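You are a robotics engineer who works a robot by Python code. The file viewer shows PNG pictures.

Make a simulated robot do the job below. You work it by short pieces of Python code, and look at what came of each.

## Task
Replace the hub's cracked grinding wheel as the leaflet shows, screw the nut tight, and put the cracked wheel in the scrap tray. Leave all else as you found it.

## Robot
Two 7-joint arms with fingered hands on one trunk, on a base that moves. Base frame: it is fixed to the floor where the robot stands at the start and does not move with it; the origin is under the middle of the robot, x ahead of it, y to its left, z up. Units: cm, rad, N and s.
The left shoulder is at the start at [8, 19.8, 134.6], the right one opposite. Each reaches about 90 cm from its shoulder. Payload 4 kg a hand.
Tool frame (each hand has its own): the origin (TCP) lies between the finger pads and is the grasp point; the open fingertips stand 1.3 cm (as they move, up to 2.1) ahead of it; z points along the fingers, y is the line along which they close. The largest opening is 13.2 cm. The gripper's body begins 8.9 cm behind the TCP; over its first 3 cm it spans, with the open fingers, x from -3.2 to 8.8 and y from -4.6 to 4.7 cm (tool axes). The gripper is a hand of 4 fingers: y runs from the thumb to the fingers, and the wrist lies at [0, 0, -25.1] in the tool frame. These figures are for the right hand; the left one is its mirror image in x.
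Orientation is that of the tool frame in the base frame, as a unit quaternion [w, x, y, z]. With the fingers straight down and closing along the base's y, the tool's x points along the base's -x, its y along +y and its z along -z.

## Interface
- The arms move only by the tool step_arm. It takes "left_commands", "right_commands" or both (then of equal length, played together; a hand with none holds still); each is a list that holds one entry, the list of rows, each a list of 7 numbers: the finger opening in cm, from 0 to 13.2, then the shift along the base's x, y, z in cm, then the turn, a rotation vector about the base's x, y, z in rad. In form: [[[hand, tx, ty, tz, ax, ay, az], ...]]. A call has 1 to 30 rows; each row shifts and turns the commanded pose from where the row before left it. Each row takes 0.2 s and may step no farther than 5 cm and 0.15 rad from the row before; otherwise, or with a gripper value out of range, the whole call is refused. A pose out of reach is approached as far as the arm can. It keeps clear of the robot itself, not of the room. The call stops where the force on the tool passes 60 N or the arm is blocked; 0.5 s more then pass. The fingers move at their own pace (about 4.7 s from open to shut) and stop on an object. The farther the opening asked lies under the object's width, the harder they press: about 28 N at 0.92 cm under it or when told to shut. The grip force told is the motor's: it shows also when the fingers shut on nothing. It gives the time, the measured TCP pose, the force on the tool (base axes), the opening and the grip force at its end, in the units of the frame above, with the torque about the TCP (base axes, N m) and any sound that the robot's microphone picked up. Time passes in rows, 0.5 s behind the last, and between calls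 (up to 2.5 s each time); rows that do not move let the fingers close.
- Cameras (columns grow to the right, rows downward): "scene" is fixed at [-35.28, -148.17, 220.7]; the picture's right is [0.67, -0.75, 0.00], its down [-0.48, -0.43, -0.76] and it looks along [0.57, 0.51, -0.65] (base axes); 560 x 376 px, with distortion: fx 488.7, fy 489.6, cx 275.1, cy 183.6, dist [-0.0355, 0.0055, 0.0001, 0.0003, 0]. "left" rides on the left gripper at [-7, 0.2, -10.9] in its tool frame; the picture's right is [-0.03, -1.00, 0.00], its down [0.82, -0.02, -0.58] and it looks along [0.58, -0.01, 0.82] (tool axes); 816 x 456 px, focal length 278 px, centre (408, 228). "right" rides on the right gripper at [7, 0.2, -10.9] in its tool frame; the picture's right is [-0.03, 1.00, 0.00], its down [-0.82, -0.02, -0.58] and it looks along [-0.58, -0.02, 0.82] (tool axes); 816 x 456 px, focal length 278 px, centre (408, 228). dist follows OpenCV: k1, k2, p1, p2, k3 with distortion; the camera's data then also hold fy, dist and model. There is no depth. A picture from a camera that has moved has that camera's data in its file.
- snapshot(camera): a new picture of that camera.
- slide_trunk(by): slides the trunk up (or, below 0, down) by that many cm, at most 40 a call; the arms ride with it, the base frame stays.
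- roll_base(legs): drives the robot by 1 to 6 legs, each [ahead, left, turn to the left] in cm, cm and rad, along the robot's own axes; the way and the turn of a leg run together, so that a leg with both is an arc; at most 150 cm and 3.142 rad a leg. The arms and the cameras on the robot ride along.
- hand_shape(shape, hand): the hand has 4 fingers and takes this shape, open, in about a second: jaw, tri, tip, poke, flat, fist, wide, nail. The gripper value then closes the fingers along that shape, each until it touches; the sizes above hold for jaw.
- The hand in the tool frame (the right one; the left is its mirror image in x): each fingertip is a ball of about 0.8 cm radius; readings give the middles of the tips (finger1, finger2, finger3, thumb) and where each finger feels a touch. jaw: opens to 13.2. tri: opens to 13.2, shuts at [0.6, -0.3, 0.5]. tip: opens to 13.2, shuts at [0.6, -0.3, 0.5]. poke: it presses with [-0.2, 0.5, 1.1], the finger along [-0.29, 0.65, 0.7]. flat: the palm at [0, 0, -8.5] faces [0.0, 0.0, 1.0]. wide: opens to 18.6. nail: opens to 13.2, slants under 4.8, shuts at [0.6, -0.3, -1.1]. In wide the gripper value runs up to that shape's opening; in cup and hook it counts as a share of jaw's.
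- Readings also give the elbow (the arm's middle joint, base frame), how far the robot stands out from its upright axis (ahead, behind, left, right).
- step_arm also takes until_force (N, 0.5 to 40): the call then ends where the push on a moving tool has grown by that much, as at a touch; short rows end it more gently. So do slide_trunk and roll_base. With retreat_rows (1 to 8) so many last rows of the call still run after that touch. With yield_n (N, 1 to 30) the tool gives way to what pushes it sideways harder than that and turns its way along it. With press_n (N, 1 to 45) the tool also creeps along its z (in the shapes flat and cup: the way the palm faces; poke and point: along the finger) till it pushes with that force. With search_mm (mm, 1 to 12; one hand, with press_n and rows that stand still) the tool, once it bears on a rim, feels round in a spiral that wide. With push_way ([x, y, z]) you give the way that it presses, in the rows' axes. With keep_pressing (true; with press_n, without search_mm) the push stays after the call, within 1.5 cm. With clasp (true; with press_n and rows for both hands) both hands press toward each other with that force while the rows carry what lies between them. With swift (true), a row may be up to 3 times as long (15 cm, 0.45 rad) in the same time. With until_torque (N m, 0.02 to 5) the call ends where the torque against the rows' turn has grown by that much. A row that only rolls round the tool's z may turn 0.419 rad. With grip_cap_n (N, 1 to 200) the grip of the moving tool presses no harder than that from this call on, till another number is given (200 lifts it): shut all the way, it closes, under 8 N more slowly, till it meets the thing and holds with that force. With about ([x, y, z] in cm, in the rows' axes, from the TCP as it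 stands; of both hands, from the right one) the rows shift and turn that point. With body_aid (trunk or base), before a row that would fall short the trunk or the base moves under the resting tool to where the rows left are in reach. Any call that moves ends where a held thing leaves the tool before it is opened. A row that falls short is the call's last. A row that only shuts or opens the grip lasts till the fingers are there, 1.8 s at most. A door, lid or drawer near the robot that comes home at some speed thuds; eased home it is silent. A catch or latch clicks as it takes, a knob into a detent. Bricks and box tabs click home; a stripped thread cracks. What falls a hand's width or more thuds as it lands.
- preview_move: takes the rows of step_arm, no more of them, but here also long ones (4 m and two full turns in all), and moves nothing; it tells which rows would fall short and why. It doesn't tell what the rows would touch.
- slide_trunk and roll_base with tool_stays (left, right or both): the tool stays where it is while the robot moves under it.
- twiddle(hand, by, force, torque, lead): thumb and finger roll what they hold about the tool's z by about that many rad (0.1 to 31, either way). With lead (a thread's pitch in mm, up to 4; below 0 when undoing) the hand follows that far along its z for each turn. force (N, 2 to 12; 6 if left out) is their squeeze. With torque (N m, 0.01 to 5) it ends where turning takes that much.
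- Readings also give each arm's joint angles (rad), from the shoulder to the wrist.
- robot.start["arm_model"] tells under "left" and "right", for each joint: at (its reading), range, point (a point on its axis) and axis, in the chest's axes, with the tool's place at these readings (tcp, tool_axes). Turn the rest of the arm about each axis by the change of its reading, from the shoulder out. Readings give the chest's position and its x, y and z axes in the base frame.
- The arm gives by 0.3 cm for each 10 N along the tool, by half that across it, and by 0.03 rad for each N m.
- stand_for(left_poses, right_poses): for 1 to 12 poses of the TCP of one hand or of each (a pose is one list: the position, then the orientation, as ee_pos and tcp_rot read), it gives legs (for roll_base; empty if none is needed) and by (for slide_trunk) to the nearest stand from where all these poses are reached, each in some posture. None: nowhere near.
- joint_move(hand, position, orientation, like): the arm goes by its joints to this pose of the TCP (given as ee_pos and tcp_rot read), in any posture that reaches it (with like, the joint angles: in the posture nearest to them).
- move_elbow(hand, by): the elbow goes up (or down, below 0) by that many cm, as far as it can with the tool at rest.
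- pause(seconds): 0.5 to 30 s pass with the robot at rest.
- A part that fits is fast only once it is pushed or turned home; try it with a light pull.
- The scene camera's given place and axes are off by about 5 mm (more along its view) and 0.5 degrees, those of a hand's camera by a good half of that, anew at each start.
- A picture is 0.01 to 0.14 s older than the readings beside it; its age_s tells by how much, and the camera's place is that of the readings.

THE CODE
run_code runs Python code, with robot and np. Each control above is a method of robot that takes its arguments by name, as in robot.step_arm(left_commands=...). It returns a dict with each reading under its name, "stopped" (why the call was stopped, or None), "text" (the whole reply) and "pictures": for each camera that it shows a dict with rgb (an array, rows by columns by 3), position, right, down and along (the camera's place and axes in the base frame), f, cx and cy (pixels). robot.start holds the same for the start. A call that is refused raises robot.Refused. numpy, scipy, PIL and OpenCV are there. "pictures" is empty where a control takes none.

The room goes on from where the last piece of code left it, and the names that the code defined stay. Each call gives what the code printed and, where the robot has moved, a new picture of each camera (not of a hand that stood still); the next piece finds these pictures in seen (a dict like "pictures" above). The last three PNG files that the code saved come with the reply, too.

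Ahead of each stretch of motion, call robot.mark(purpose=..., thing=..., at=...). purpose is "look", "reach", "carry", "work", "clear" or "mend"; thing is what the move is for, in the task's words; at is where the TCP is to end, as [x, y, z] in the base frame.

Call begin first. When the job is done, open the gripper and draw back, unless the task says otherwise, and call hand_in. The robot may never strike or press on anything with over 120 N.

Request:
begin()

```text
The code runs in /workdir/runs/start0.
time: 0.0
left_ee_pos: [52.31, -7.59, 98.7]
left_tcp_rot: [-0.002, 0.0, 1.0, 0.0]
left_wrist_force: [0.3, -0.6, 0.8]
left_moment: [0.01, -0.02, 0.0]
left_width: 13.19
left_grip_force: 0.2
left_shape: jaw
left_fingertips: [[-1.77, 7.39, 0.54], [1.85, 7.42, 0.41], [1.77, -7.35, 0.47], [-1.81, -7.44, 0.46]]
left_joint angles: [-0.552, 0.459, 0.499, 1.098, 1.866, 2.84, -2.295]
left_elbow: [27.74, 7.59, 112.71]
right_ee_pos: [30.94, -43.39, 98.6]
right_tcp_rot: [0.0, 0.0, 1.0, 0.0]
right_wrist_force: [0.7, 0.3, 0.1]
right_moment: [0.02, -0.04, 0.0]
right_width: 13.21
right_grip_force: 0.0
right_shape: jaw
right_fingertips: [[1.83, 7.41, 0.55], [-1.75, 7.39, 0.51], [-1.79, -7.42, 0.49], [1.79, -7.36, 0.48]]
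right_joint angles: [0.801, -0.682, 1.499, 1.243, 1.847, 2.861, -0.524]
right_elbow: [10.98, -23.01, 112.59]
trunk travel left (down, up): [-75.5, 8.5]
robot x, y, heading: [-0.1, -0.11, 0.002]
stands out: [61.9, 27.5, 28.9, 51.7]
chest position: [0.24, -0.14, 134.55]
chest axes: [[1.0, 0.0, -0.0019], [0.0, 1.0, 0.0013], [0.0019, -0.0013, 1.0]]
at 0 s; pictures: scene, right, left
```

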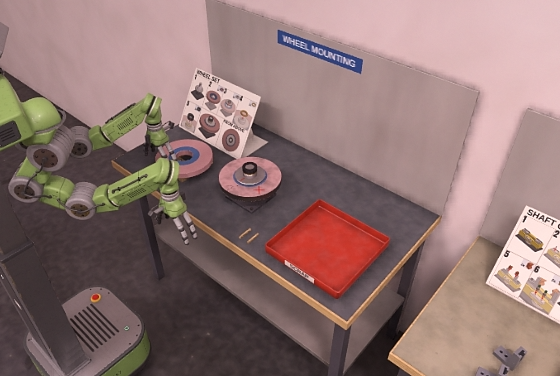

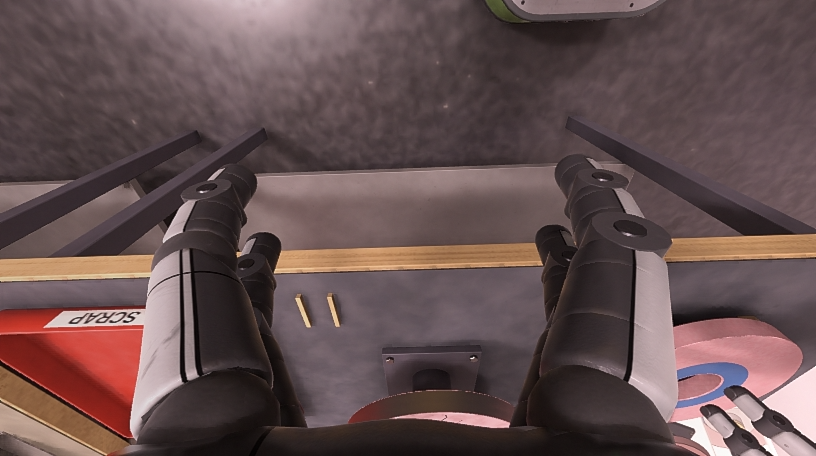

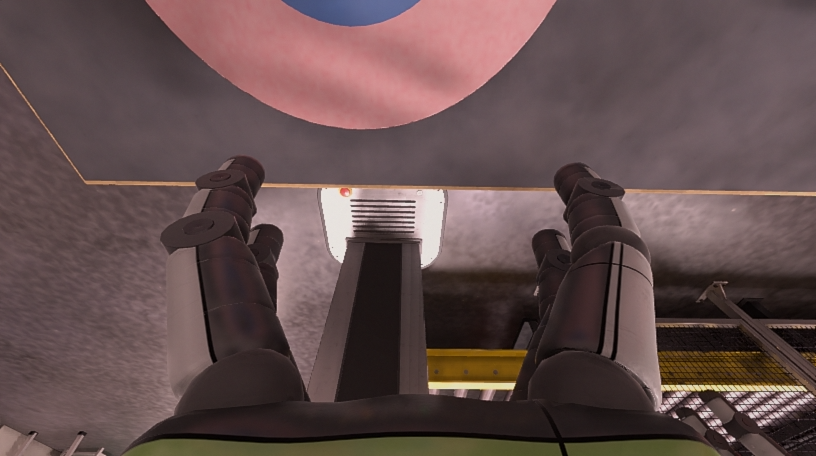

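```python
from PIL import Image
import cv2, json
print(robot.start.keys())
P=robot.start['pictures']
for k,v in P.items():
    print(k,{a:b for a,b in v.items() if a!='rgb'})
print(robot.start['arm_model'])
def crop(img,box,s,name):
    im=Image.fromarray(img).crop(box)
    im=im.resize((int(im.width*s),int(im.height*s)),Image.LANCZOS); im.save(name)
crop(P['scene']['rgb'],(170,55,280,170),9,'a.png')
crop(P['scene']['rgb'],(140,125,310,260),6,'b.png')
```

```text
dict_keys(['stopped', 'text', 'time', 'left_ee_pos', 'left_tcp_rot', 'left_wrist_force', 'left_moment', 'left_width', 'left_grip_force', 'left_shape', 'left_fingertips', 'left_joint angles', 'left_elbow', 'right_ee_pos', 'right_tcp_rot', 'right_wrist_force', 'right_moment', 'right_width', 'right_grip_force', 'right_shape', 'right_fingertips', 'right_joint angles', 'right_elbow', 'trunk travel left (down, up)', 'robot x, y, heading', 'stands out', 'chest position', 'chest axes', 'pictures', 'arm_model'])
scene {'position': array([ -35.28, -148.17,  220.7 ]), 'right': array([ 0.6663, -0.7457,  0.    ]), 'down': array([-0.4834, -0.4319, -0.7615]), 'along': array([ 0.5678,  0.5073, -0.6482]), 'f': 488.7, 'cx': 275.1, 'cy': 183.6, 'fy': 489.6, 'dist': array([-0.0355,  0.0055,  0.0001,  0.0003,  0.    ]), 'model': 'radial', 'age_s': 0.033}
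right {'position': array([ 24.01, -43.14, 109.58]), 'right': array([ 2.600e-02,  9.997e-01, -9.000e-04]), 'down': array([ 0.8162, -0.0206,  0.5773]), 'along': array([ 0.5772, -0.0157, -0.8165]), 'f': 278.1, 'cx': 408.0, 'cy': 228.0, 'age_s': 0.042}
left {'position': array([ 59.37,  -7.4 , 109.56]), 'right': array([ 0.0265, -0.9997, -0.0011]), 'down': array([-0.8162, -0.0222,  0.5774]), 'along': array([-0.5771, -0.0144, -0.8165]), 'f': 278.1, 'cx': 408.0, 'cy': 228.0, 'age_s': 0.026}
{'left': {'at': [-0.55135, 0.45955, 0.49899, 1.09799, 1.86611, 2.83965, -2.29476], 'range': [[-1.8675, 1.8675], [-1.15192, 2.16421], [-0.45379, 1.65806], [0.03491, 2.56563], [-2.86234, 2.86234], [-2.86234, 2.86234], [-3.00197, 3.00197]], 'point': [[7.73, 19.94, 10.01], [7.75, 19.92, 0.0], [14.12, 16.0, -15.03], [27.6, 7.71, -21.7], [36.39, 2.31, -20.31], [52.0, -7.3, -10.58], [52.02, -7.31, -17.58]], 'axis': [[-0.0019, 0.0013, 1.0], [-0.5239, -0.8518, 0.0001], [-0.5239, -0.8518, 0.0001], [-0.5239, -0.8518, 0.0001], [-0.7524, 0.4627, -0.4688], [-0.5751, 0.6496, 0.4973], [-0.0029, 0.0019, 1.0]], 'slides': [False, False, False, False, False, False, False], 'tcp': [52.07, -7.34, -35.71], 'tool_axes': [[-1.0, -0.0001, -0.0029], [-0.0001, 1.0, -0.0019], [0.0029, -0.0019, -1.0]]}, 'right': {'at': [0.80023, -0.68173, 1.50011, 1.24285, 1.84726, 2.86007, -0.52412], 'range': [[-1.8675, 1.8675], [-1.15192, 2.16421], [-0.45379, 1.65806], [0.03491, 2.56563], [-2.86234, 2.86234], [-2.86234, 2.86234], [-3.00197, 3.00197]], 'point': [[7.73, -19.57, 10.06], [7.75, -19.58, 0.05], [0.4, -12.01, -13.01], [10.67, -22.58, -21.83], [17.85, -29.98, -20.38], [30.58, -43.1, -10.57], [30.6, -43.11, -17.57]], 'axis': [[0.0019, -0.0013, -1.0], [-0.7176, -0.6965, -0.0005], [-0.7176, -0.6965, -0.0005], [-0.7176, -0.6965, -0.0005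], [0.6135, -0.6324, 0.4729], [0.7511, -0.4342, -0.4973], [0.0028, -0.0016, -1.0]], 'slides': [False, False, False, False, False, False, False], 'tcp': [30.65, -43.14, -35.7], 'tool_axes': [[-1.0, 0.0, -0.0028], [0.0, 1.0, -0.0016], [0.0028, -0.0016, -1.0]]}}
at 0 s; pictures: a.png, b.png
```

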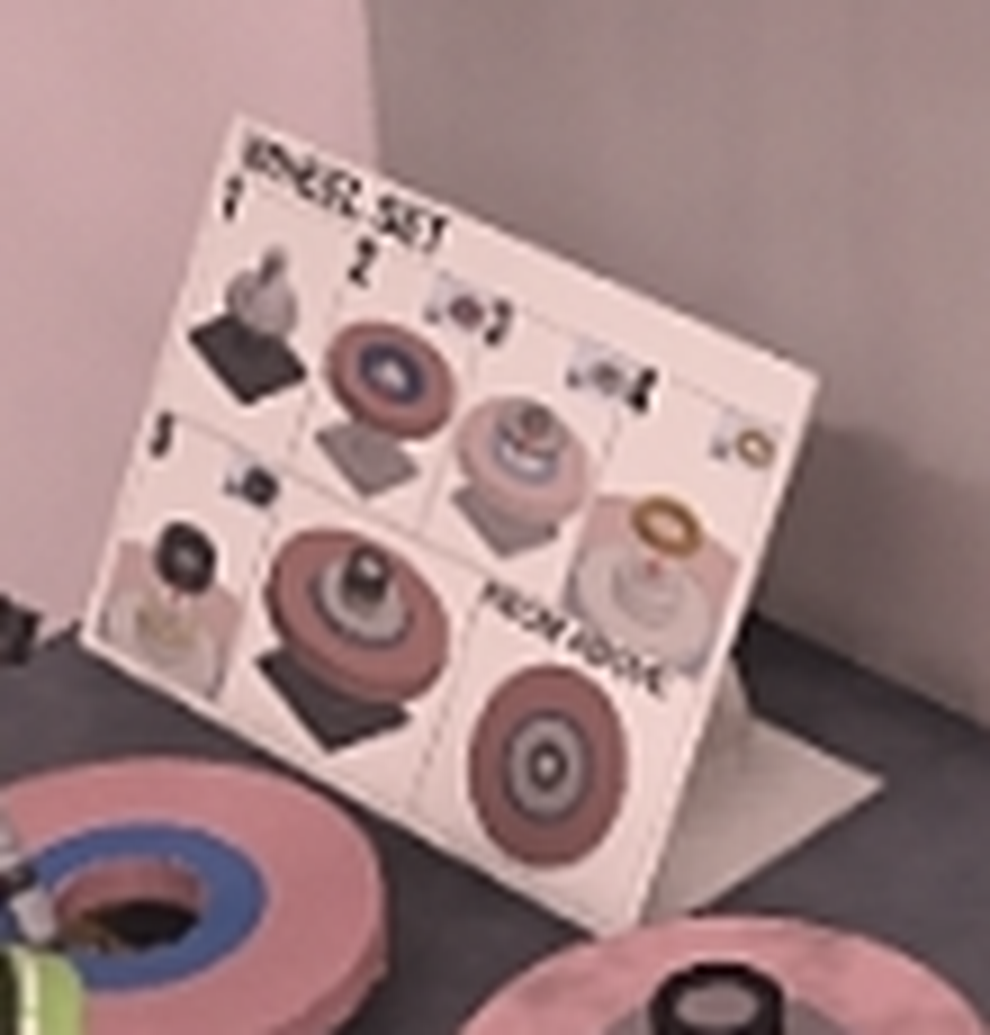

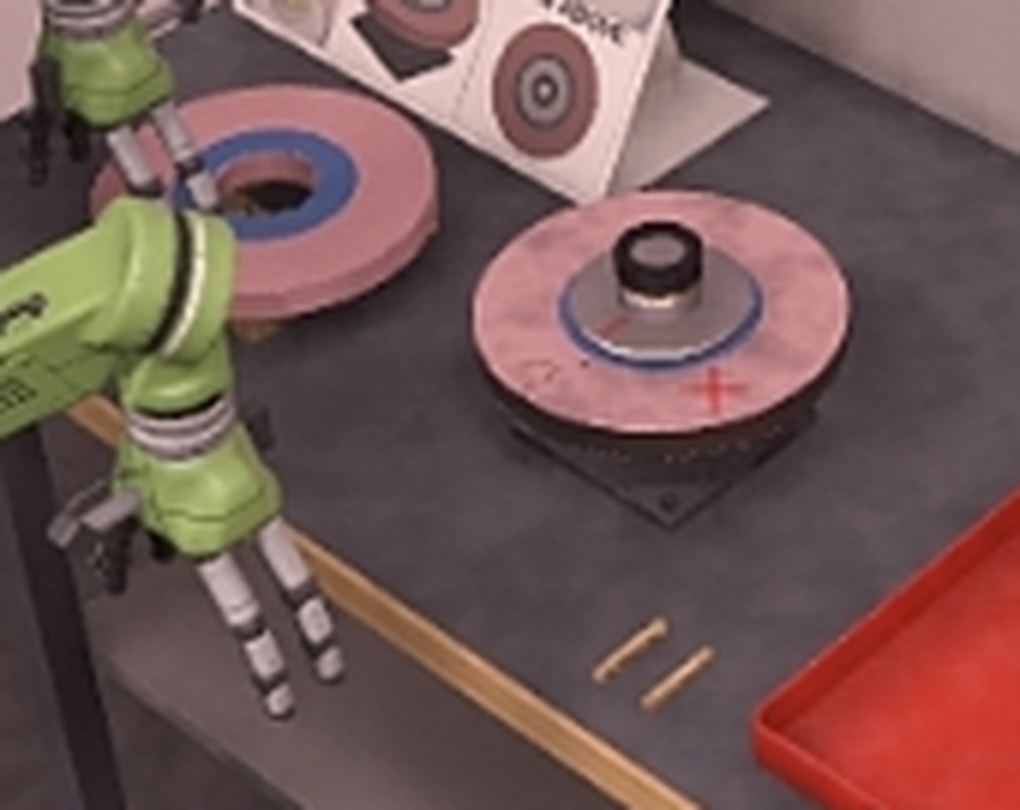

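```python
def ray(c,u,v):
    fy=c.get('fy',c['f'])
    if 'dist' in c:
        K=np.array([[c['f'],0,c['cx']],[0,fy,c['cy']],[0,0,1.]])
        p=cv2.undistortPoints(np.array([[[u,v]]],float),K,np.array(c['dist']))[0,0]
    else: p=np.array([(u-c['cx'])/c['f'],(v-c['cy'])/fy])
    d=np.array(c['along'])+p[0]*np.array(c['right'])+p[1]*np.array(c['down'])
    return np.array(c['position'],float),d/np.linalg.norm(d)
def onz(c,u,v,z):
    o,d=ray(c,u,v); return o+d*(z-o[2])/d[2]
def proj(c,p):
    p=np.atleast_2d(p)-c['position']
    x=p@c['right']/(p@c['along']); y=p@c['down']/(p@c['along'])
    if 'dist' in c:
        k1,k2,p1,p2,k3=c['dist']; r2=x*x+y*y; s=1+k1*r2+k2*r2*r2
        x,y=x*s+2*p1*x*y+p2*(r2+2*x*x),y*s+p1*(r2+2*y*y)+2*p2*x*y
    return np.stack([c['cx']+c['f']*x,c['cy']+c.get('fy',c['f'])*y],-1)
def tri(*obs):
    A=np.zeros((3,3));b=np.zeros(3);rs=[]
    for c,u,v in obs:
        o,d=ray(c,u,v);M=np.eye(3)-np.outer(d,d);A+=M;b+=M@o;rs.append((M,o))
    p=np.linalg.solve(A,b)
    return p.round(2),[round(float(np.linalg.norm(M@(p-o))),2) for M,o in rs]
S0,R0,L0=P['scene'],P['right'],P['left']
def sb(x,y): return (S0,140+(x+.5)/6-.5,125+(y+.5)/6-.5)
print(tri(sb(600,677),(R0,329,295)),tri(sb(660,623),(R0,337,325)))
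print(tri(sb(647,705),(R0,297,296)),tri(sb(708,652),(R0,308,326)))
print(tri(sb(672,525),(R0,383,349)))
crop(R0['rgb'],(270,270,560,456),4,'a.png')
crop(R0['rgb'],(620,280,816,456),5,'b.png')
crop(S0['rgb'],(100,100,460,350),3.3,'c.png')
```

```text
(array([ 50.44, -53.67,  86.18]), [0.04, 0.04]) (array([ 56.  , -53.53,  86.6 ]), [0.01, 0.01])
(array([ 50.55, -57.65,  86.26]), [0.05, 0.05]) (array([ 56.22, -57.52,  86.53]), [0.02, 0.02])
(array([ 63.06, -47.8 ,  86.14]), [0.28, 0.28])
at 0 s; pictures: a.png, b.png, c.png
```

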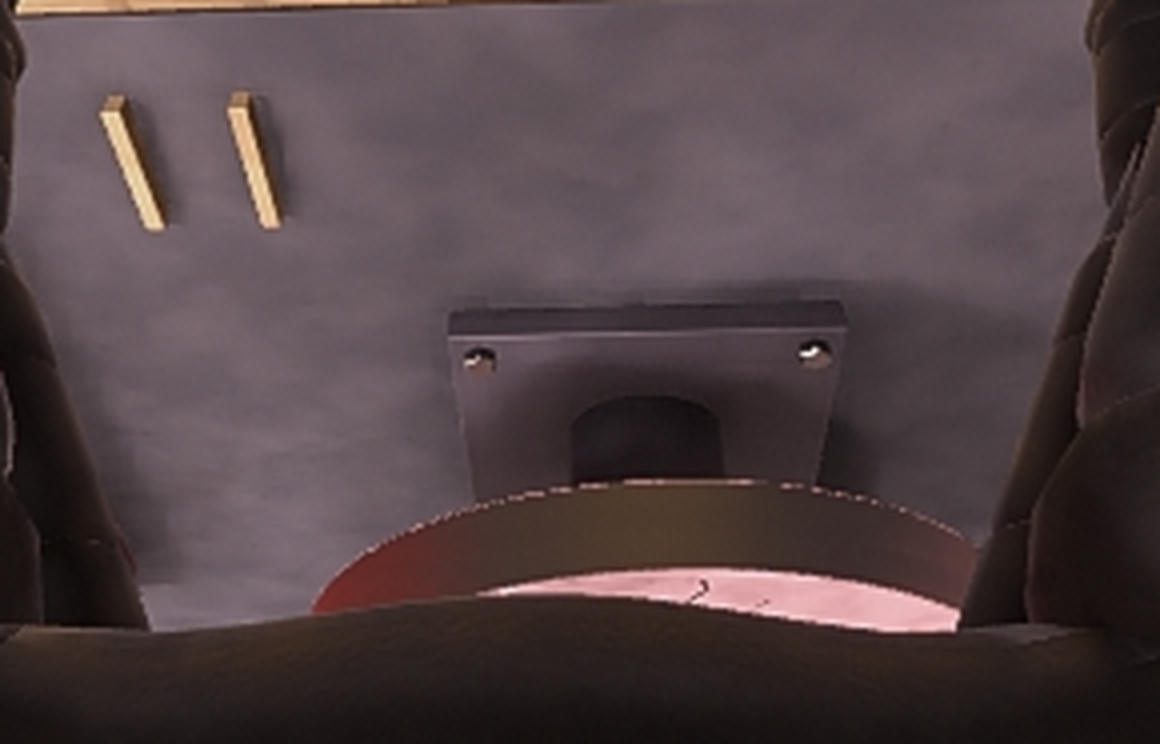

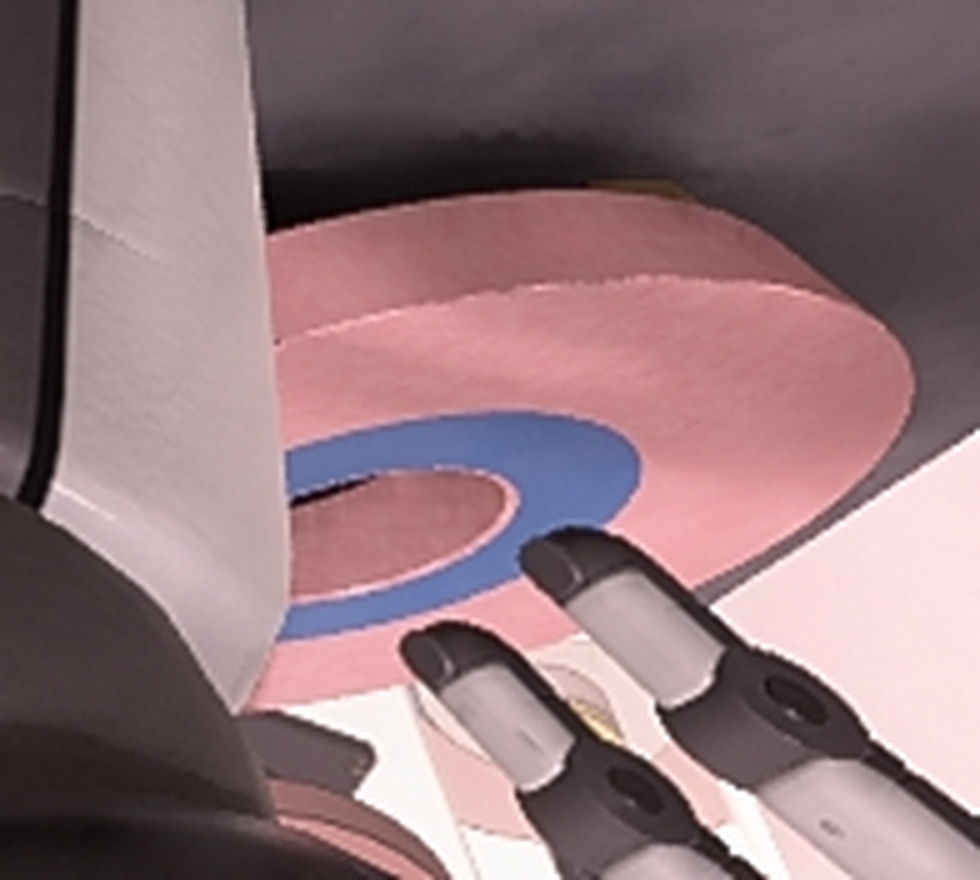

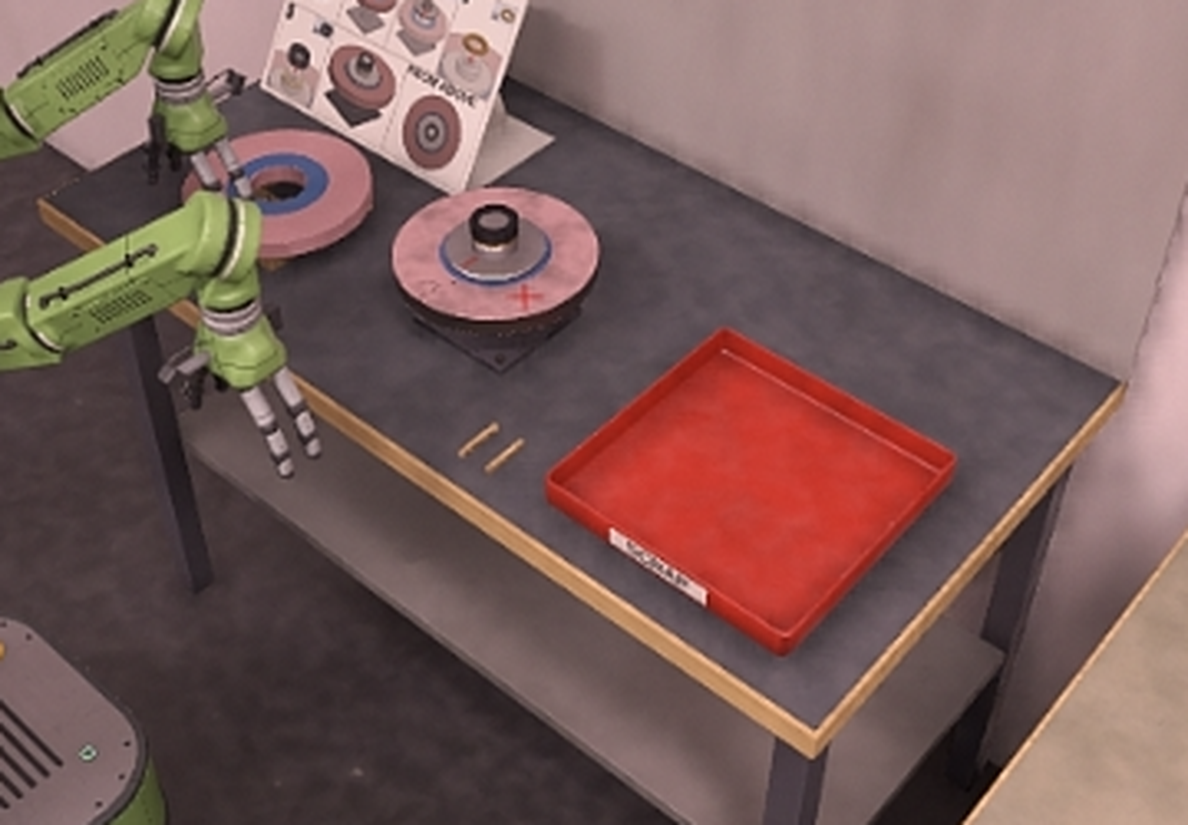

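```python
from scipy.optimize import least_squares
def sc(x,y): return (S0,100+(x+.5)/3.3-.5,100+(y+.5)/3.3-.5)
def ra(x,y): return (R0,270+(x+.5)/4-.5,270+(y+.5)/4-.5)
def rb(x,y): return (R0,620+(x+.5)/5-.5,280+(y+.5)/5-.5)
def fitcirc(obs,x0,zfix=None):
    def f(p):
        z=p[3] if zfix is None else zfix
        return [np.linalg.norm(onz(c,u,v,z)[:2]-p[:2])-p[2] for c,u,v in obs]
    r=least_squares(f,x0); return r.x.round(2),np.abs(r.fun).max().round(2)
new_top=[sb(300,86),sb(400,110),sb(438,175),sb(400,245),sb(300,287),sb(200,95),sb(95,190)]+[rb(280,343),rb(450,298),rb(650,276),rb(830,297),rb(914,385),rb(850,495),rb(720,580),rb(300,710)]+[(L0,146,0),(L0,240,88),(L0,358,129),(L0,470,92),(L0,555,0)]
print('new top',fitcirc(new_top,[60,-10,10,90]))
print('new bore',fitcirc([rb(300,493),rb(420,468),rb(500,490),rb(480,545),rb(400,580),rb(300,598),sb(270,150),sb(316,180),sb(265,217),sb(218,190)],[60,-10,3,90]))
print('blotter',fitcirc([rb(290,455),rb(500,410),rb(640,465),rb(450,600),rb(290,640),sb(280,130),sb(357,180),sb(265,238),(L0,283,0),(L0,352,26),(L0,420,0)],[60,-10,3,90]))
old_top=[sb(660,191),sb(790,222),sb(851,305),sb(790,400),sb(660,433),sb(530,398),sb(473,310),sb(540,220),ra(480,593),ra(600,572),ra(720,568),ra(850,580),ra(950,607)]
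print('old top',fitcirc(old_top,[70,-40,10,95]))
for z in (85.5,86,87):
    print(z,'plate',onz(*ra(448,337),z),onz(*ra(847,325),z),onz(*ra(450,313),z),onz(*ra(843,300),z))
print('table corner',tri(sc(40,202),(L0,86,181)))
for p in [(40,202),(818,733),(1122,385),(505,75)]: print(onz(*sc(*p),85.7))
print(onz(R0,0,281,85.7),onz(R0,815,257,85.7),onz(L0,86,181,85.7),onz(L0,815,192,85.7))
for p in [(547,475),(725,327),(957,457),(785,640)]: print('tray',onz(*sc(*p),89))
for p in [(260,85),(458,195),(555,138)]: print('leaf',onz(*sc(*p),85.7))
```

```text
new top (array([66.66, -3.61, 12.62, 90.23]), np.float64(0.98))
new bore (array([67.07, -2.98,  3.83, 89.91]), np.float64(0.54))
blotter (array([66.35, -3.66,  6.59, 90.31]), np.float64(0.55))
old top (array([ 70.59, -40.13,  12.62,  96.4 ]), np.float64(0.27))
85.5 plate [ 64.96649246 -48.33828377  85.5       ] [ 64.51117425 -32.8950485   85.5       ] [ 63.32246967 -48.12908134  85.5       ] [ 62.82437442 -33.25753963  85.5       ]
86 plate [ 64.11606695 -48.23034598  86.        ] [ 63.67020302 -33.1077759   86.        ] [ 62.50618084 -48.02548746  86.        ] [ 62.01842811 -33.46274022  86.        ]
87 plate [ 62.41521594 -48.01447041  87.        ] [ 61.98826057 -33.53323069  87.        ] [ 60.8736032  -47.81829969  87.        ] [ 60.40653548 -33.8731414   87.        ]
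table corner (array([46.28, 24.68, 84.28]), [0.2, 0.2])
[45.5203128  23.20164475 85.7       ]
[  47.54552003 -105.33094652   85.7       ]
[ 111.55554825 -104.48520204   85.7       ]
[110.6548038   -2.75274485  85.7       ]
[ 47.53264488 -93.47260784  85.7       ] [46.08538374  2.41302175 85.7       ] [47.08875449 22.57791013 85.7       ] [ 47.80789589 -46.80588049  85.7       ]
tray [ 52.68777219 -64.84911889  89.        ]
tray [ 84.93748932 -64.57202299  89.        ]
tray [ 85.1300014  -97.17131837  89.        ]
tray [ 52.17011296 -97.62116066  89.        ]
leaf [84.17437606 22.91980672 85.7       ]
leaf [ 84.84188818 -18.55796304  85.7       ]
leaf [103.62297413 -19.4450805   85.7       ]
at 0 s; pictures: none, as the robot has not moved
```

```python
from scipy.spatial.transform import Rotation as Rot
AM=robot.start['arm_model']
def q2R(q): return Rot.from_quat([q[1],q[2],q[3],q[0]])
def R2q(R):
    q=R.as_quat(); return [float(q[3]),float(q[0]),float(q[1]),float(q[2])]
DOWN=q2R([0,0,1,0])
def rz(a): return Rot.from_rotvec([0,0,a])
def rx(a): return Rot.from_rotvec([a,0,0])
def ry(a): return Rot.from_rotvec([0,a,0])
def fk(h,q):
    m=AM[h];R=np.eye(3);t=np.zeros(3);pts=[]
    for i in range(7):
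        a=np.array(m['axis'][i]);a=a/np.linalg.norm(a);p=np.array(m['point'][i])
        pts.append(R@p+t)
        Ri=Rot.from_rotvec(a*(q[i]-m['at'][i])).as_matrix()
        t=t+R@(p-Ri@p);R=R@Ri
    return R@np.array(m['tcp'])+t,R@np.array(m['tool_axes']).T,np.array(pts)
def ik(h,p,R,base=(0,0,0),cz=134.55,q0=None,n=6):
    m=AM[h];lo,hi=np.array(m['range']).T
    B=rz(base[2]);pc=B.inv().apply(np.array(p)-[base[0]+.3,base[1],cz]);Rc=(B.inv()*R).as_matrix()
    best=None;rng=np.random.default_rng(0)
    for k in range(n):
        s=np.clip(np.array(q0 if q0 is not None else m['at'])+(rng.normal(0,.6,7) if k else 0),lo+1e-3,hi-1e-3)
        def f(q):
            a,b,_=fk(h,q);return np.r_[a-pc,20*Rot.from_matrix(b@Rc.T).as_rotvec(),.02*(q-s)]
        r=least_squares(f,s,bounds=(lo,hi),max_nfev=60)
        e=np.linalg.norm(r.fun[:6])
        if best is None or e<best[0]: best=(e,r.x)
        if e<.05:break
    return round(best[0],2),best[1].round(2)
def clasp_pose(c,z,yaw,tilt=.44,r=10.9):
    u=rz(yaw).apply([0,1,0]);c=np.array([c[0],c[1],z])
    return (c+r*u,rz(yaw)*rx(-tilt)*DOWN),(c-r*u,rz(yaw)*rx(tilt)*DOWN)
for base in [(8,-40,0),(12,-40,0)]:
  for cz in (134.5,140):
    print(base,cz)
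    for z in (101,112): print(' nut',z,ik('right',[70.6,-40.1,z],DOWN,base,cz))
    print(' sticks',ik('right',[53,-55.6,87],DOWN,base,cz))
    for nm,c,z,yaw in [('hub',(70.6,-40.1),98,0),('hubup',(70.6,-40.1),110,0),('tray',(68.7,-81),90,-.5),('new',(66.6,-3.5),91.5,0)]:
        l,r=clasp_pose(c,z,yaw);print(' ',nm,ik('left',*l,base,cz),ik('right',*r,base,cz))
l,r=clasp_pose((70.6,-40.1),98,0);l2,r2=clasp_pose((70.6,-40.1),110,0)
pp=lambda a:[float(x) for x in a[0]]+R2q(a[1])
print(robot.stand_for(left_poses=[pp(l),pp(l2)],right_poses=[pp(r),pp(r2),pp(([70.6,-40.1,101],DOWN)),pp(([70.6,-40.1,110],DOWN)),pp(([53,-55.6,87],DOWN))])['text'])
print(onz(R0,500,20,10),onz(R0,500,20,25),onz(R0,570,22,25),onz(L0,380,188,25))
```

```text
(8, -40, 0) 134.5
 nut 101 (np.float64(0.0), array([-0.34,  0.72,  0.47,  0.73,  2.17,  2.48,  0.94]))
 nut 112 (np.float64(0.0), array([-0.34,  0.83,  0.69,  0.54,  1.85,  2.86,  0.62]))
 sticks (np.float64(0.0), array([-0.11, -0.3 ,  0.86,  1.32,  2.23,  2.41,  0.76]))
  hub (np.float64(0.0), array([ 0.03,  0.6 ,  0.28,  1.06,  2.64,  2.48, -2.4 ])) (np.float64(0.0), array([0.04, 0.48, 0.62, 0.76, 2.72, 2.35, 0.79]))
  hubup (np.float64(0.0), array([ 0.03,  0.58,  0.76,  0.75,  2.35,  2.86, -2.65])) (np.float64(0.0), array([0.04, 0.58, 0.77, 0.75, 2.35, 2.86, 0.49]))
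  tray (np.float64(11.22), array([-0.7 ,  1.18, -0.21,  0.54,  2.86,  1.38, -1.72])) (np.float64(0.0), array([0.76, 0.81, 0.14, 0.63, 2.86, 2.08, 0.63]))
  new (np.float64(1.13), array([ 0.65,  1.26, -0.21,  0.33,  2.84,  1.96, -2.88])) (np.float64(2.98), array([-0.65,  1.01, -0.21,  0.87,  2.86,  1.67,  1.73]))
(8, -40, 0) 140
 nut 101 (np.float64(0.0), array([-0.34,  0.69,  0.42,  0.68,  2.34,  2.25,  1.11]))
 nut 112 (np.float64(0.0), array([-0.34,  0.79,  0.48,  0.77,  1.93,  2.77,  0.71]))
 sticks (np.float64(0.0), array([-0.11, -0.3 ,  0.82,  1.2 ,  2.41,  2.13,  0.94]))
  hub (np.float64(0.0), array([ 0.03,  0.59,  0.22,  0.99,  2.78,  2.25, -2.31])) (np.float64(0.0), array([0.04, 0.47, 0.56, 0.69, 2.85, 2.14, 0.86]))
  hubup (np.float64(0.0), array([ 0.03,  0.64,  0.39,  1.06,  2.4 ,  2.8 , -2.6 ])) (np.float64(0.0), array([0.04, 0.54, 0.63, 0.85, 2.52, 2.65, 0.63]))
  tray (np.float64(12.75), array([-0.72,  1.12, -0.21,  0.51,  2.86,  1.23, -1.63])) (np.float64(1.75), array([ 0.74,  0.91, -0.21,  0.81,  2.86,  1.96,  0.69]))
  new (np.float64(2.43), array([ 0.64,  1.13, -0.21,  0.45,  2.86,  1.88, -2.84])) (np.float64(4.56), array([-0.68,  0.97, -0.21,  0.79,  2.86,  1.49,  1.82]))
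(12, -40, 0) 134.5
 nut 101 (np.float64(0.0), array([-0.37,  0.51,  0.65,  0.85,  2.01,  2.69,  0.8 ]))
 nut 112 (np.float64(0.0), array([-0.37,  0.58,  1.1 ,  0.38,  1.85,  2.86,  0.64]))
 sticks (np.float64(0.0), array([-0.12, -0.44,  0.88,  1.46,  2.2 ,  2.44,  0.75]))
  hub (np.float64(0.0), array([ 0.03,  0.43,  0.37,  1.23,  2.5 ,  2.67, -2.51])) (np.float64(0.0), array([0.04, 0.28, 0.74, 0.93, 2.63, 2.5 , 0.72]))
  hubup (np.float64(0.0), array([ 0.03,  0.32,  1.14,  0.64,  2.35,  2.86, -2.65])) (np.float64(0.0), array([0.04, 0.32, 1.14, 0.63, 2.35, 2.86, 0.48]))
  tray (np.float64(9.21), array([-0.72,  1.16, -0.21,  0.58,  2.86,  1.48, -1.75])) (np.float64(0.0), array([0.81, 0.55, 0.46, 0.62, 2.79, 2.19, 0.54]))
  new (np.float64(0.0), array([ 0.69,  0.92,  0.25,  0.29,  2.73,  2.16, -3.  ])) (np.float64(1.64), array([-0.67,  0.91, -0.21,  1.05,  2.86,  1.78,  1.71]))
(12, -40, 0) 140
 nut 101 (np.float64(0.0), array([-0.37,  0.48,  0.57,  0.84,  2.22,  2.42,  1.01]))
 nut 112 (np.float64(0.0), array([-0.37,  0.52,  0.86,  0.68,  1.85,  2.86,  0.64]))
 sticks (np.float64(0.0), array([-0.12, -0.45,  0.85,  1.33,  2.4 ,  2.15,  0.95]))
  hub (np.float64(0.0), array([ 0.03,  0.42,  0.3 ,  1.18,  2.69,  2.4 , -2.37])) (np.float64(0.0), array([0.04, 0.25, 0.71, 0.84, 2.78, 2.26, 0.82]))
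  hubup (np.float64(0.0), array([ 0.03,  0.35,  0.79,  0.97,  2.35,  2.86, -2.65])) (np.float64(0.0), array([0.04, 0.34, 0.79, 0.96, 2.35, 2.86, 0.48]))
  tray (np.float64(10.79), array([-0.74,  1.1 , -0.21,  0.55,  2.86,  1.32, -1.66])) (np.float64(0.08), array([ 0.81,  0.83, -0.21,  0.92,  2.86,  2.06,  0.58]))
  new (np.float64(0.5), array([ 0.69,  1.16, -0.21,  0.35,  2.86,  1.9 , -2.91])) (np.float64(3.22), array([-0.7 ,  0.88, -0.21,  0.95,  2.86,  1.6 ,  1.8 ]))
legs: [[15.0, -22.5, 0.0]]
by: 0.0
[ 22.04315434 -16.78711367  10.        ] [ 22.33942553 -20.75671896  25.        ] [23.17776222 -3.59660241 25.        ] [15.90051066  1.00920418 25.        ]
at 0 s; pictures: scene
```

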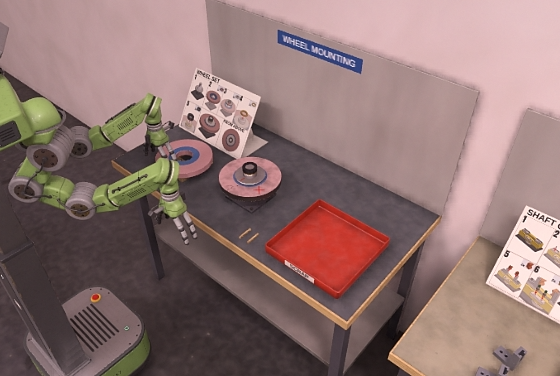

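```python
ST=dict(robot.start)
GR={'left':13.2,'right':13.2}
def upd(r,show=True,hands=('left','right')):
    for k,v in r.items():
        if k!='pictures': ST[k]=v
    if show:
        skip=('joint','elbow','chest','stands out','trunk travel')
        other=[h for h in ('left','right') if h not in hands]
        print('\n'.join(l for l in r['text'].split('\n') if not any(s in l.split(':')[0] for s in skip) and not any(l.startswith(o+'_') for o in other)))
        print('--')
    return r
def pos(h): return np.array(ST[h+'_ee_pos'],float)
def rot(h): return q2R(ST[h+'_tcp_rot'])
def curve(pts,rad=3.):
    pts=[np.array(p,float) for p in pts];out=[pts[0]]
    for i in range(1,len(pts)-1):
        a,b,c=pts[i-1:i+2];la,lc=np.linalg.norm(a-b),np.linalg.norm(c-b)
        r=min(rad,la/2,lc/2);p0=b+(a-b)/la*r;p1=b+(c-b)/lc*r
        out+=[(1-t)**2*p0+2*t*(1-t)*b+t*t*p1 for t in np.linspace(0,1,9)]
    out.append(pts[-1]);out=np.array(out)
    s=np.r_[0,np.cumsum(np.linalg.norm(np.diff(out,axis=0),axis=1)+1e-9)]
    return out,s
def ease(n):
    if n<4: return np.linspace(0,1,n+1)
    k=min(3,n//3);w=np.ones(n)
    for i in range(k): w[i]=w[-1-i]=(i+1)/(k+1)
    return np.r_[0,np.cumsum(w)]/w.sum()
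def need(h,wps,R,v,w,rad=3.):
    _,s=curve([pos(h)]+list(wps),rad);ang=0 if R is None else (R*rot(h).inv()).magnitude()
    for n in range(1,31):
        d=np.diff(ease(n)).max()
        if s[-1]*d<=v and ang*d<=w: return n
    return 30
def rows(h,wps,R=None,g=None,n=None,v=3.5,w=.12,rad=3.,rspan=(0,1)):
    n=n or need(h,wps,R,v,w*(rspan[1]-rspan[0]),rad)
    c,s=curve([pos(h)]+list(wps),rad);e=ease(n)
    p=np.stack([np.interp(e*s[-1],s,c[:,i]) for i in range(3)],1)
    rv=np.zeros(3) if R is None else (R*rot(h).inv()).as_rotvec()
    er=np.clip((e-rspan[0])/(rspan[1]-rspan[0]),0,1)
    g=GR[h] if g is None else g
    return [[float(g)]+[float(x) for x in p[i+1]-p[i]]+[float(x) for x in rv*(er[i+1]-er[i])] for i in range(n)]
def step(left=None,right=None,show=True,**kw):
    a={}
    if left is not None: a['left_commands']=[[[float(x) for x in r] for r in left]]
    if right is not None: a['right_commands']=[[[float(x) for x in r] for r in right]]
    r=robot.step_arm(**a,**kw)
    if left is not None: GR['left']=left[-1][0]
    if right is not None: GR['right']=right[-1][0]
    return upd(r,show,[h for h,x in (('left',left),('right',right)) if x is not None])
def prev(left=None,right=None):
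    a={}
    if left is not None: a['left_commands']=[left]
    if right is not None: a['right_commands']=[right]
    r=robot.preview_move(**a);print(r['text']);return r
Rr=rows('right',[[44,0,112]],ry(-.38)*DOWN,g=10,n=17)
Lr=rows('left',[[49,30,104]],DOWN,n=17)
r=prev(Lr,Rr);print(r.keys())
```

```text
right hand would fall short: row 1, 2, 3, 4, 5, 6, 7, 8, 9, 10, 11, 12, 13, 14, 15, 16, 17 (row 1: the arm would meet the robot's body; short by 0.5 cm and 0.0 rad; no clear posture reaches the last pose from here; it does with the base -7.1 cm ahead and -7.1 to the left; with body_aid the robot looks for a place from which the rows are in reach)
left fingertips at the last pose, as now bent (base frame): [[50.8, 37.5, 103.5], [47.2, 37.5, 103.5], [47.2, 22.7, 103.5], [50.8, 22.7, 103.5]]
right fingertips at the last pose, as now bent (base frame): [[42.5, 7.5, 111.0], [45.8, 7.5, 112.4], [45.8, -7.3, 112.4], [42.5, -7.3, 111.0]]
dict_keys(['stopped', 'text', 'right hand would fall short', 'left fingertips at the last pose, as now bent (base frame)', 'right fingertips at the last pose, as now bent (base frame)', 'pictures'])
at 0 s; pictures: scene
```

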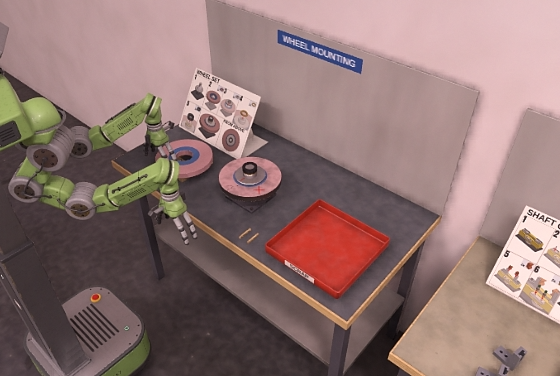

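```python
Rr=rows('right',[[46,-38,103],[53,-2,110]],ry(-.45)*DOWN,g=10,n=19,rad=10)
Lr=rows('left',[[51,30,103]],DOWN,n=19)
r=prev(Lr,Rr)
```

```text
every row is in reach
left fingertips at the last pose, as now bent (base frame): [[52.8, 37.5, 102.5], [49.2, 37.5, 102.5], [49.2, 22.7, 102.5], [52.8, 22.7, 102.6]]
right fingertips at the last pose, as now bent (base frame): [[51.6, 5.5, 108.9], [54.8, 5.5, 110.5], [54.8, -9.3, 110.5], [51.6, -9.3, 108.9]]
at 0 s; pictures: scene
```

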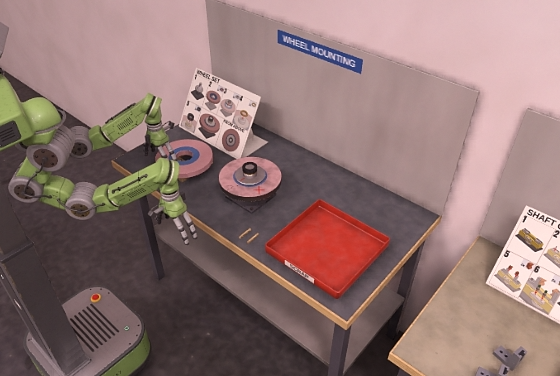

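```python
Rr=rows('right',[[46,-38,103],[53,0,110]],ry(-.45)*DOWN,g=12,n=19,rad=10)
Lr=rows('left',[[51,31,103]],DOWN,n=19)
robot.mark(purpose='reach',thing='nut',at=[53,0,110])
r=step(Lr,Rr)
print(r['right_joint angles'],r['left_joint angles'],r['chest position'])
R1=r['pictures']['right']
crop(R1['rgb'],(270,200,560,430),4,'a.png')
```

```text
time: 5.2
left_ee_pos: [50.98, 30.93, 102.99]
left_tcp_rot: [-0.002, 0.0, 1.0, 0.0]
left_wrist_force: [0.3, 0.2, -0.3]
left_moment: [-0.02, 0.03, -0.01]
left_width: 13.19
left_grip_force: 0.1
left_shape: jaw
left_fingertips: [[-1.77, 7.39, 0.54], [1.85, 7.42, 0.41], [1.77, -7.35, 0.47], [-1.81, -7.44, 0.46]]
right_ee_pos: [53.04, 0.17, 110.05]
right_tcp_rot: [0.22, 0.002, 0.975, -0.001]
right_wrist_force: [0.0, -0.1, 0.1]
right_moment: [0.01, 0.0, -0.03]
right_width: 11.96
right_grip_force: 0.0
right_shape: jaw
right_fingertips: [[1.79, 6.9, 0.49], [-1.77, 6.79, 0.51], [-1.77, -6.79, 0.48], [1.81, -6.83, 0.49]]
robot x, y, heading: [-0.1, -0.11, 0.002]
--
[-0.529, 0.054, 0.946, 1.445, 1.669, 2.786, 0.721] [0.257, -0.14, 1.602, 0.51, 2.084, 2.592, -2.885] [0.29, 0.03, 134.52]
Traceback (most recent call last):
  File "code7", line 7, in <module>
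    R1=r['pictures']['right']
       ~~~~~~~~~~~~~^^^^^^^^^
KeyError: 'right'
at 5 s; pictures: scene, right, left
```

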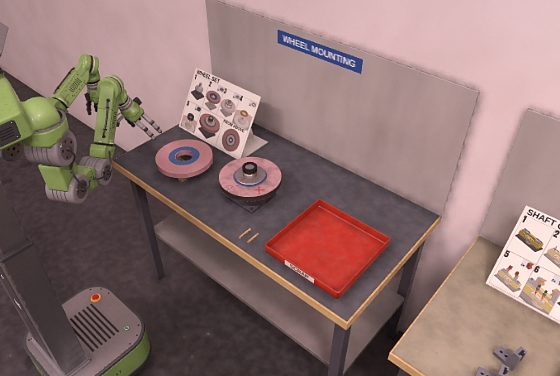

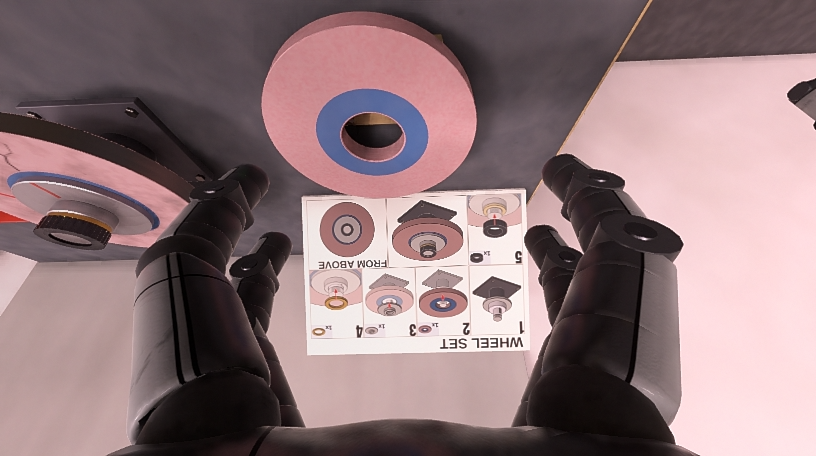

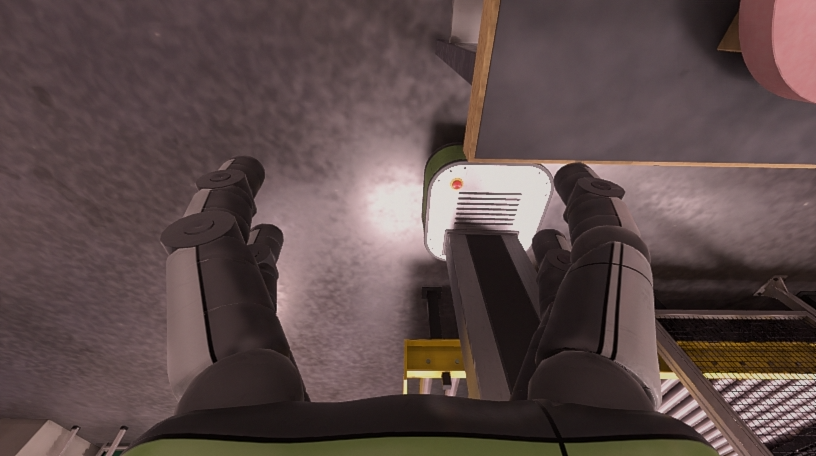

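```python
S1,R1,L1=seen['scene'],seen['right'],seen['left']
Image.fromarray(R1['rgb']).crop((295,180,535,360)).rotate(180).resize((1440,1080),Image.LANCZOS).save('a.png')
crop(R1['rgb'],(0,80,230,270),5,'b.png')
crop(R1['rgb'],(250,0,490,210),5,'c.png')
```

```text
at 5 s; pictures: a.png, b.png, c.png
```

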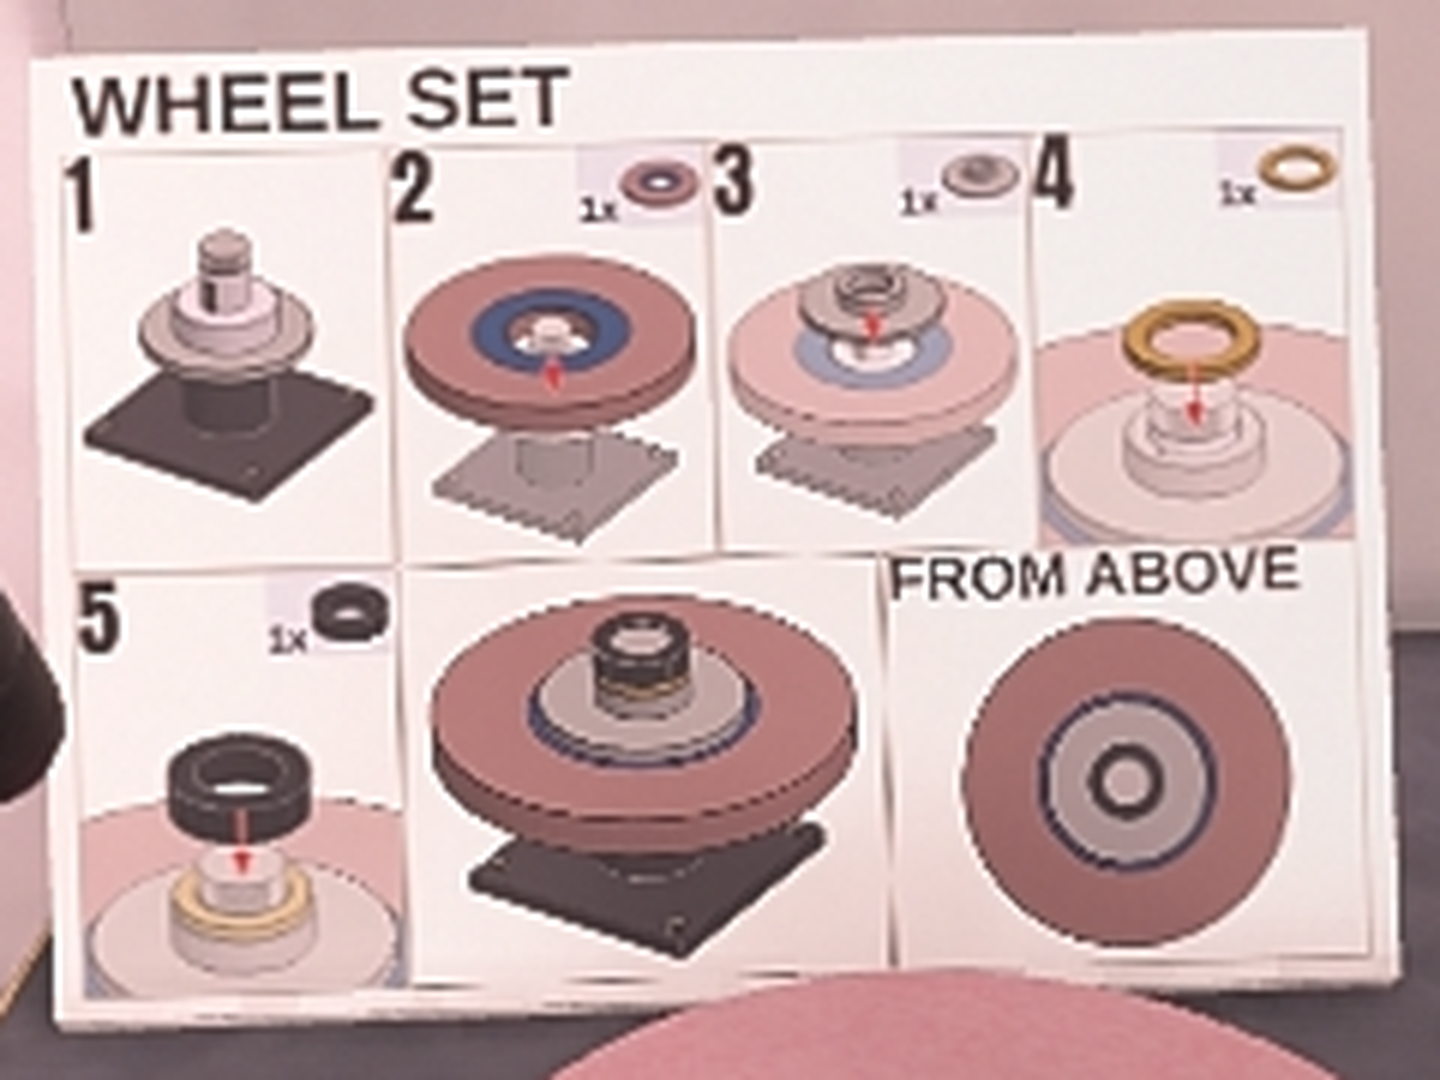

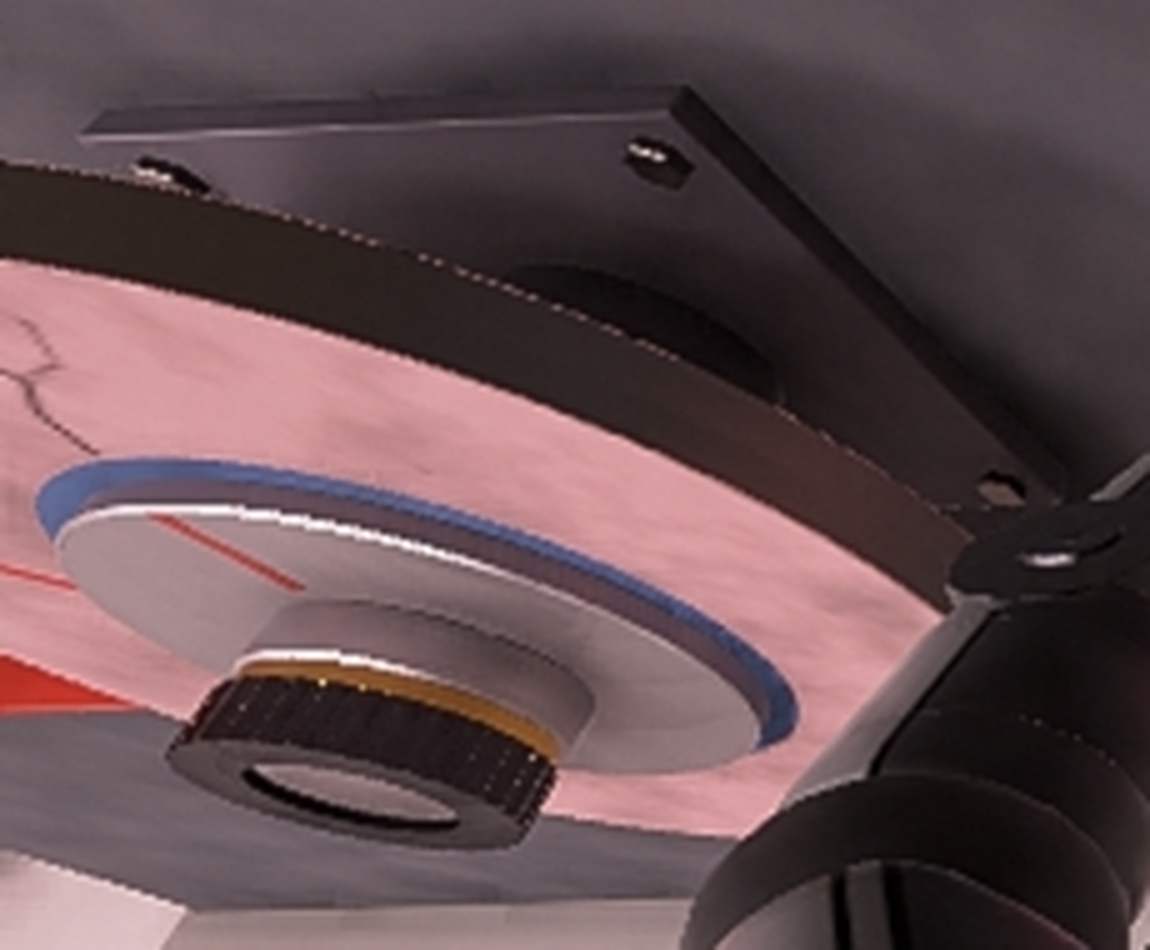

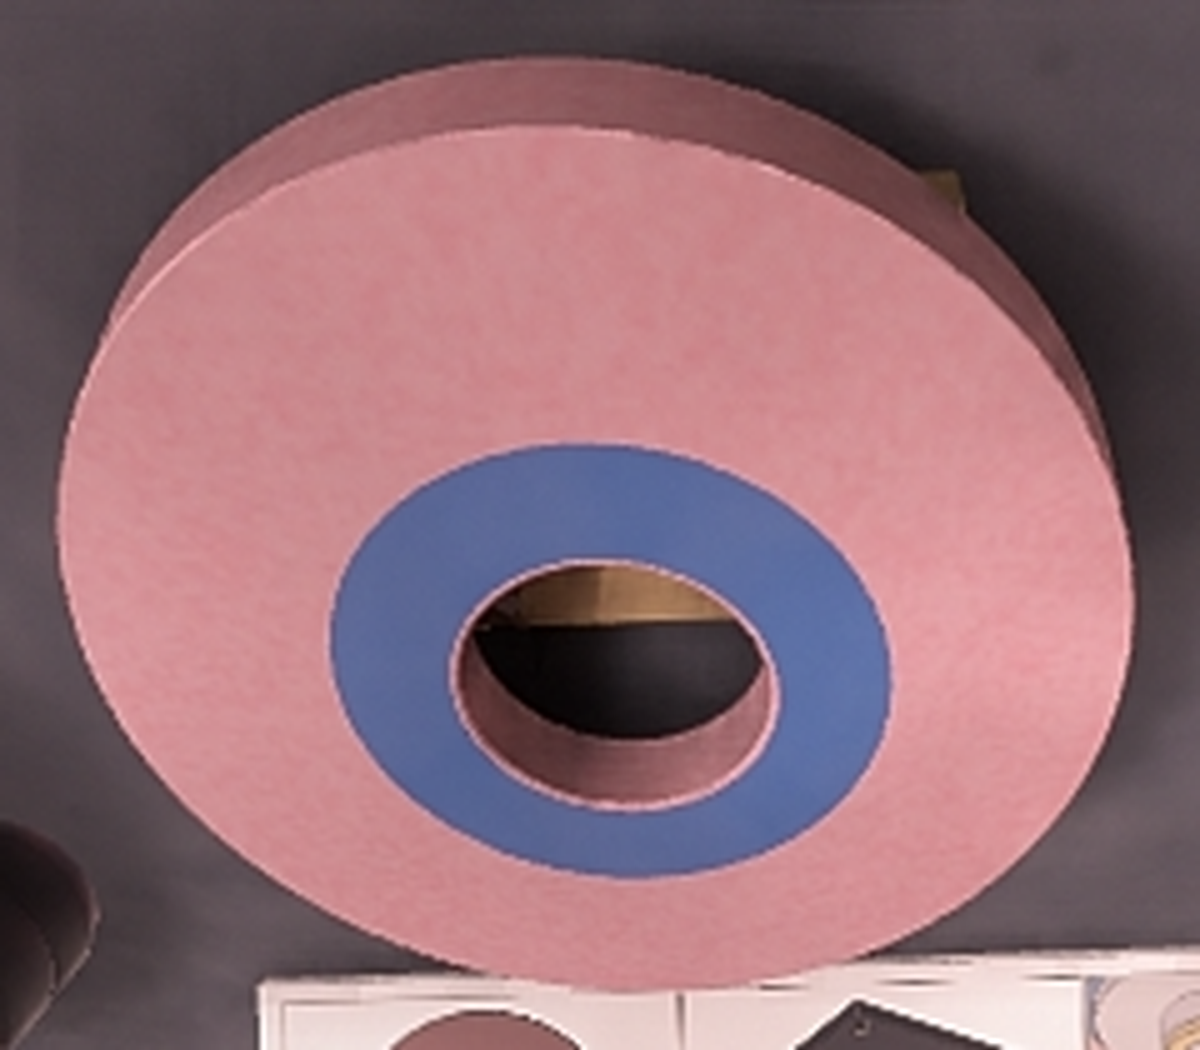

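```python
robot.mark(purpose='reach',thing='nut',at=[62,-40,110])
r=upd(robot.roll_base(legs=[[9,-40,0]]))
```

```text
time: 8.4
left_ee_pos: [60.07, -9.29, 103.0]
left_tcp_rot: [0.001, 0.001, 1.0, -0.001]
left_wrist_force: [-0.5, 0.4, -0.3]
left_moment: [0.03, -0.02, -0.02]
left_width: 13.19
left_grip_force: 0.2
left_shape: jaw
left_fingertips: [[-1.77, 7.39, 0.54], [1.85, 7.42, 0.41], [1.77, -7.35, 0.47], [-1.81, -7.44, 0.46]]
right_ee_pos: [62.09, -40.44, 110.15]
right_tcp_rot: [0.224, 0.003, 0.975, 0.0]
right_wrist_force: [-0.2, 0.9, -1.5]
right_moment: [-0.02, 0.02, 0.01]
right_width: 11.96
right_grip_force: 0.0
right_shape: jaw
right_fingertips: [[1.79, 6.9, 0.49], [-1.77, 6.79, 0.51], [-1.77, -6.79, 0.48], [1.81, -6.83, 0.49]]
robot x, y, heading: [8.74, -40.55, 0.0]
--
at 8 s; pictures: scene, right, left
```

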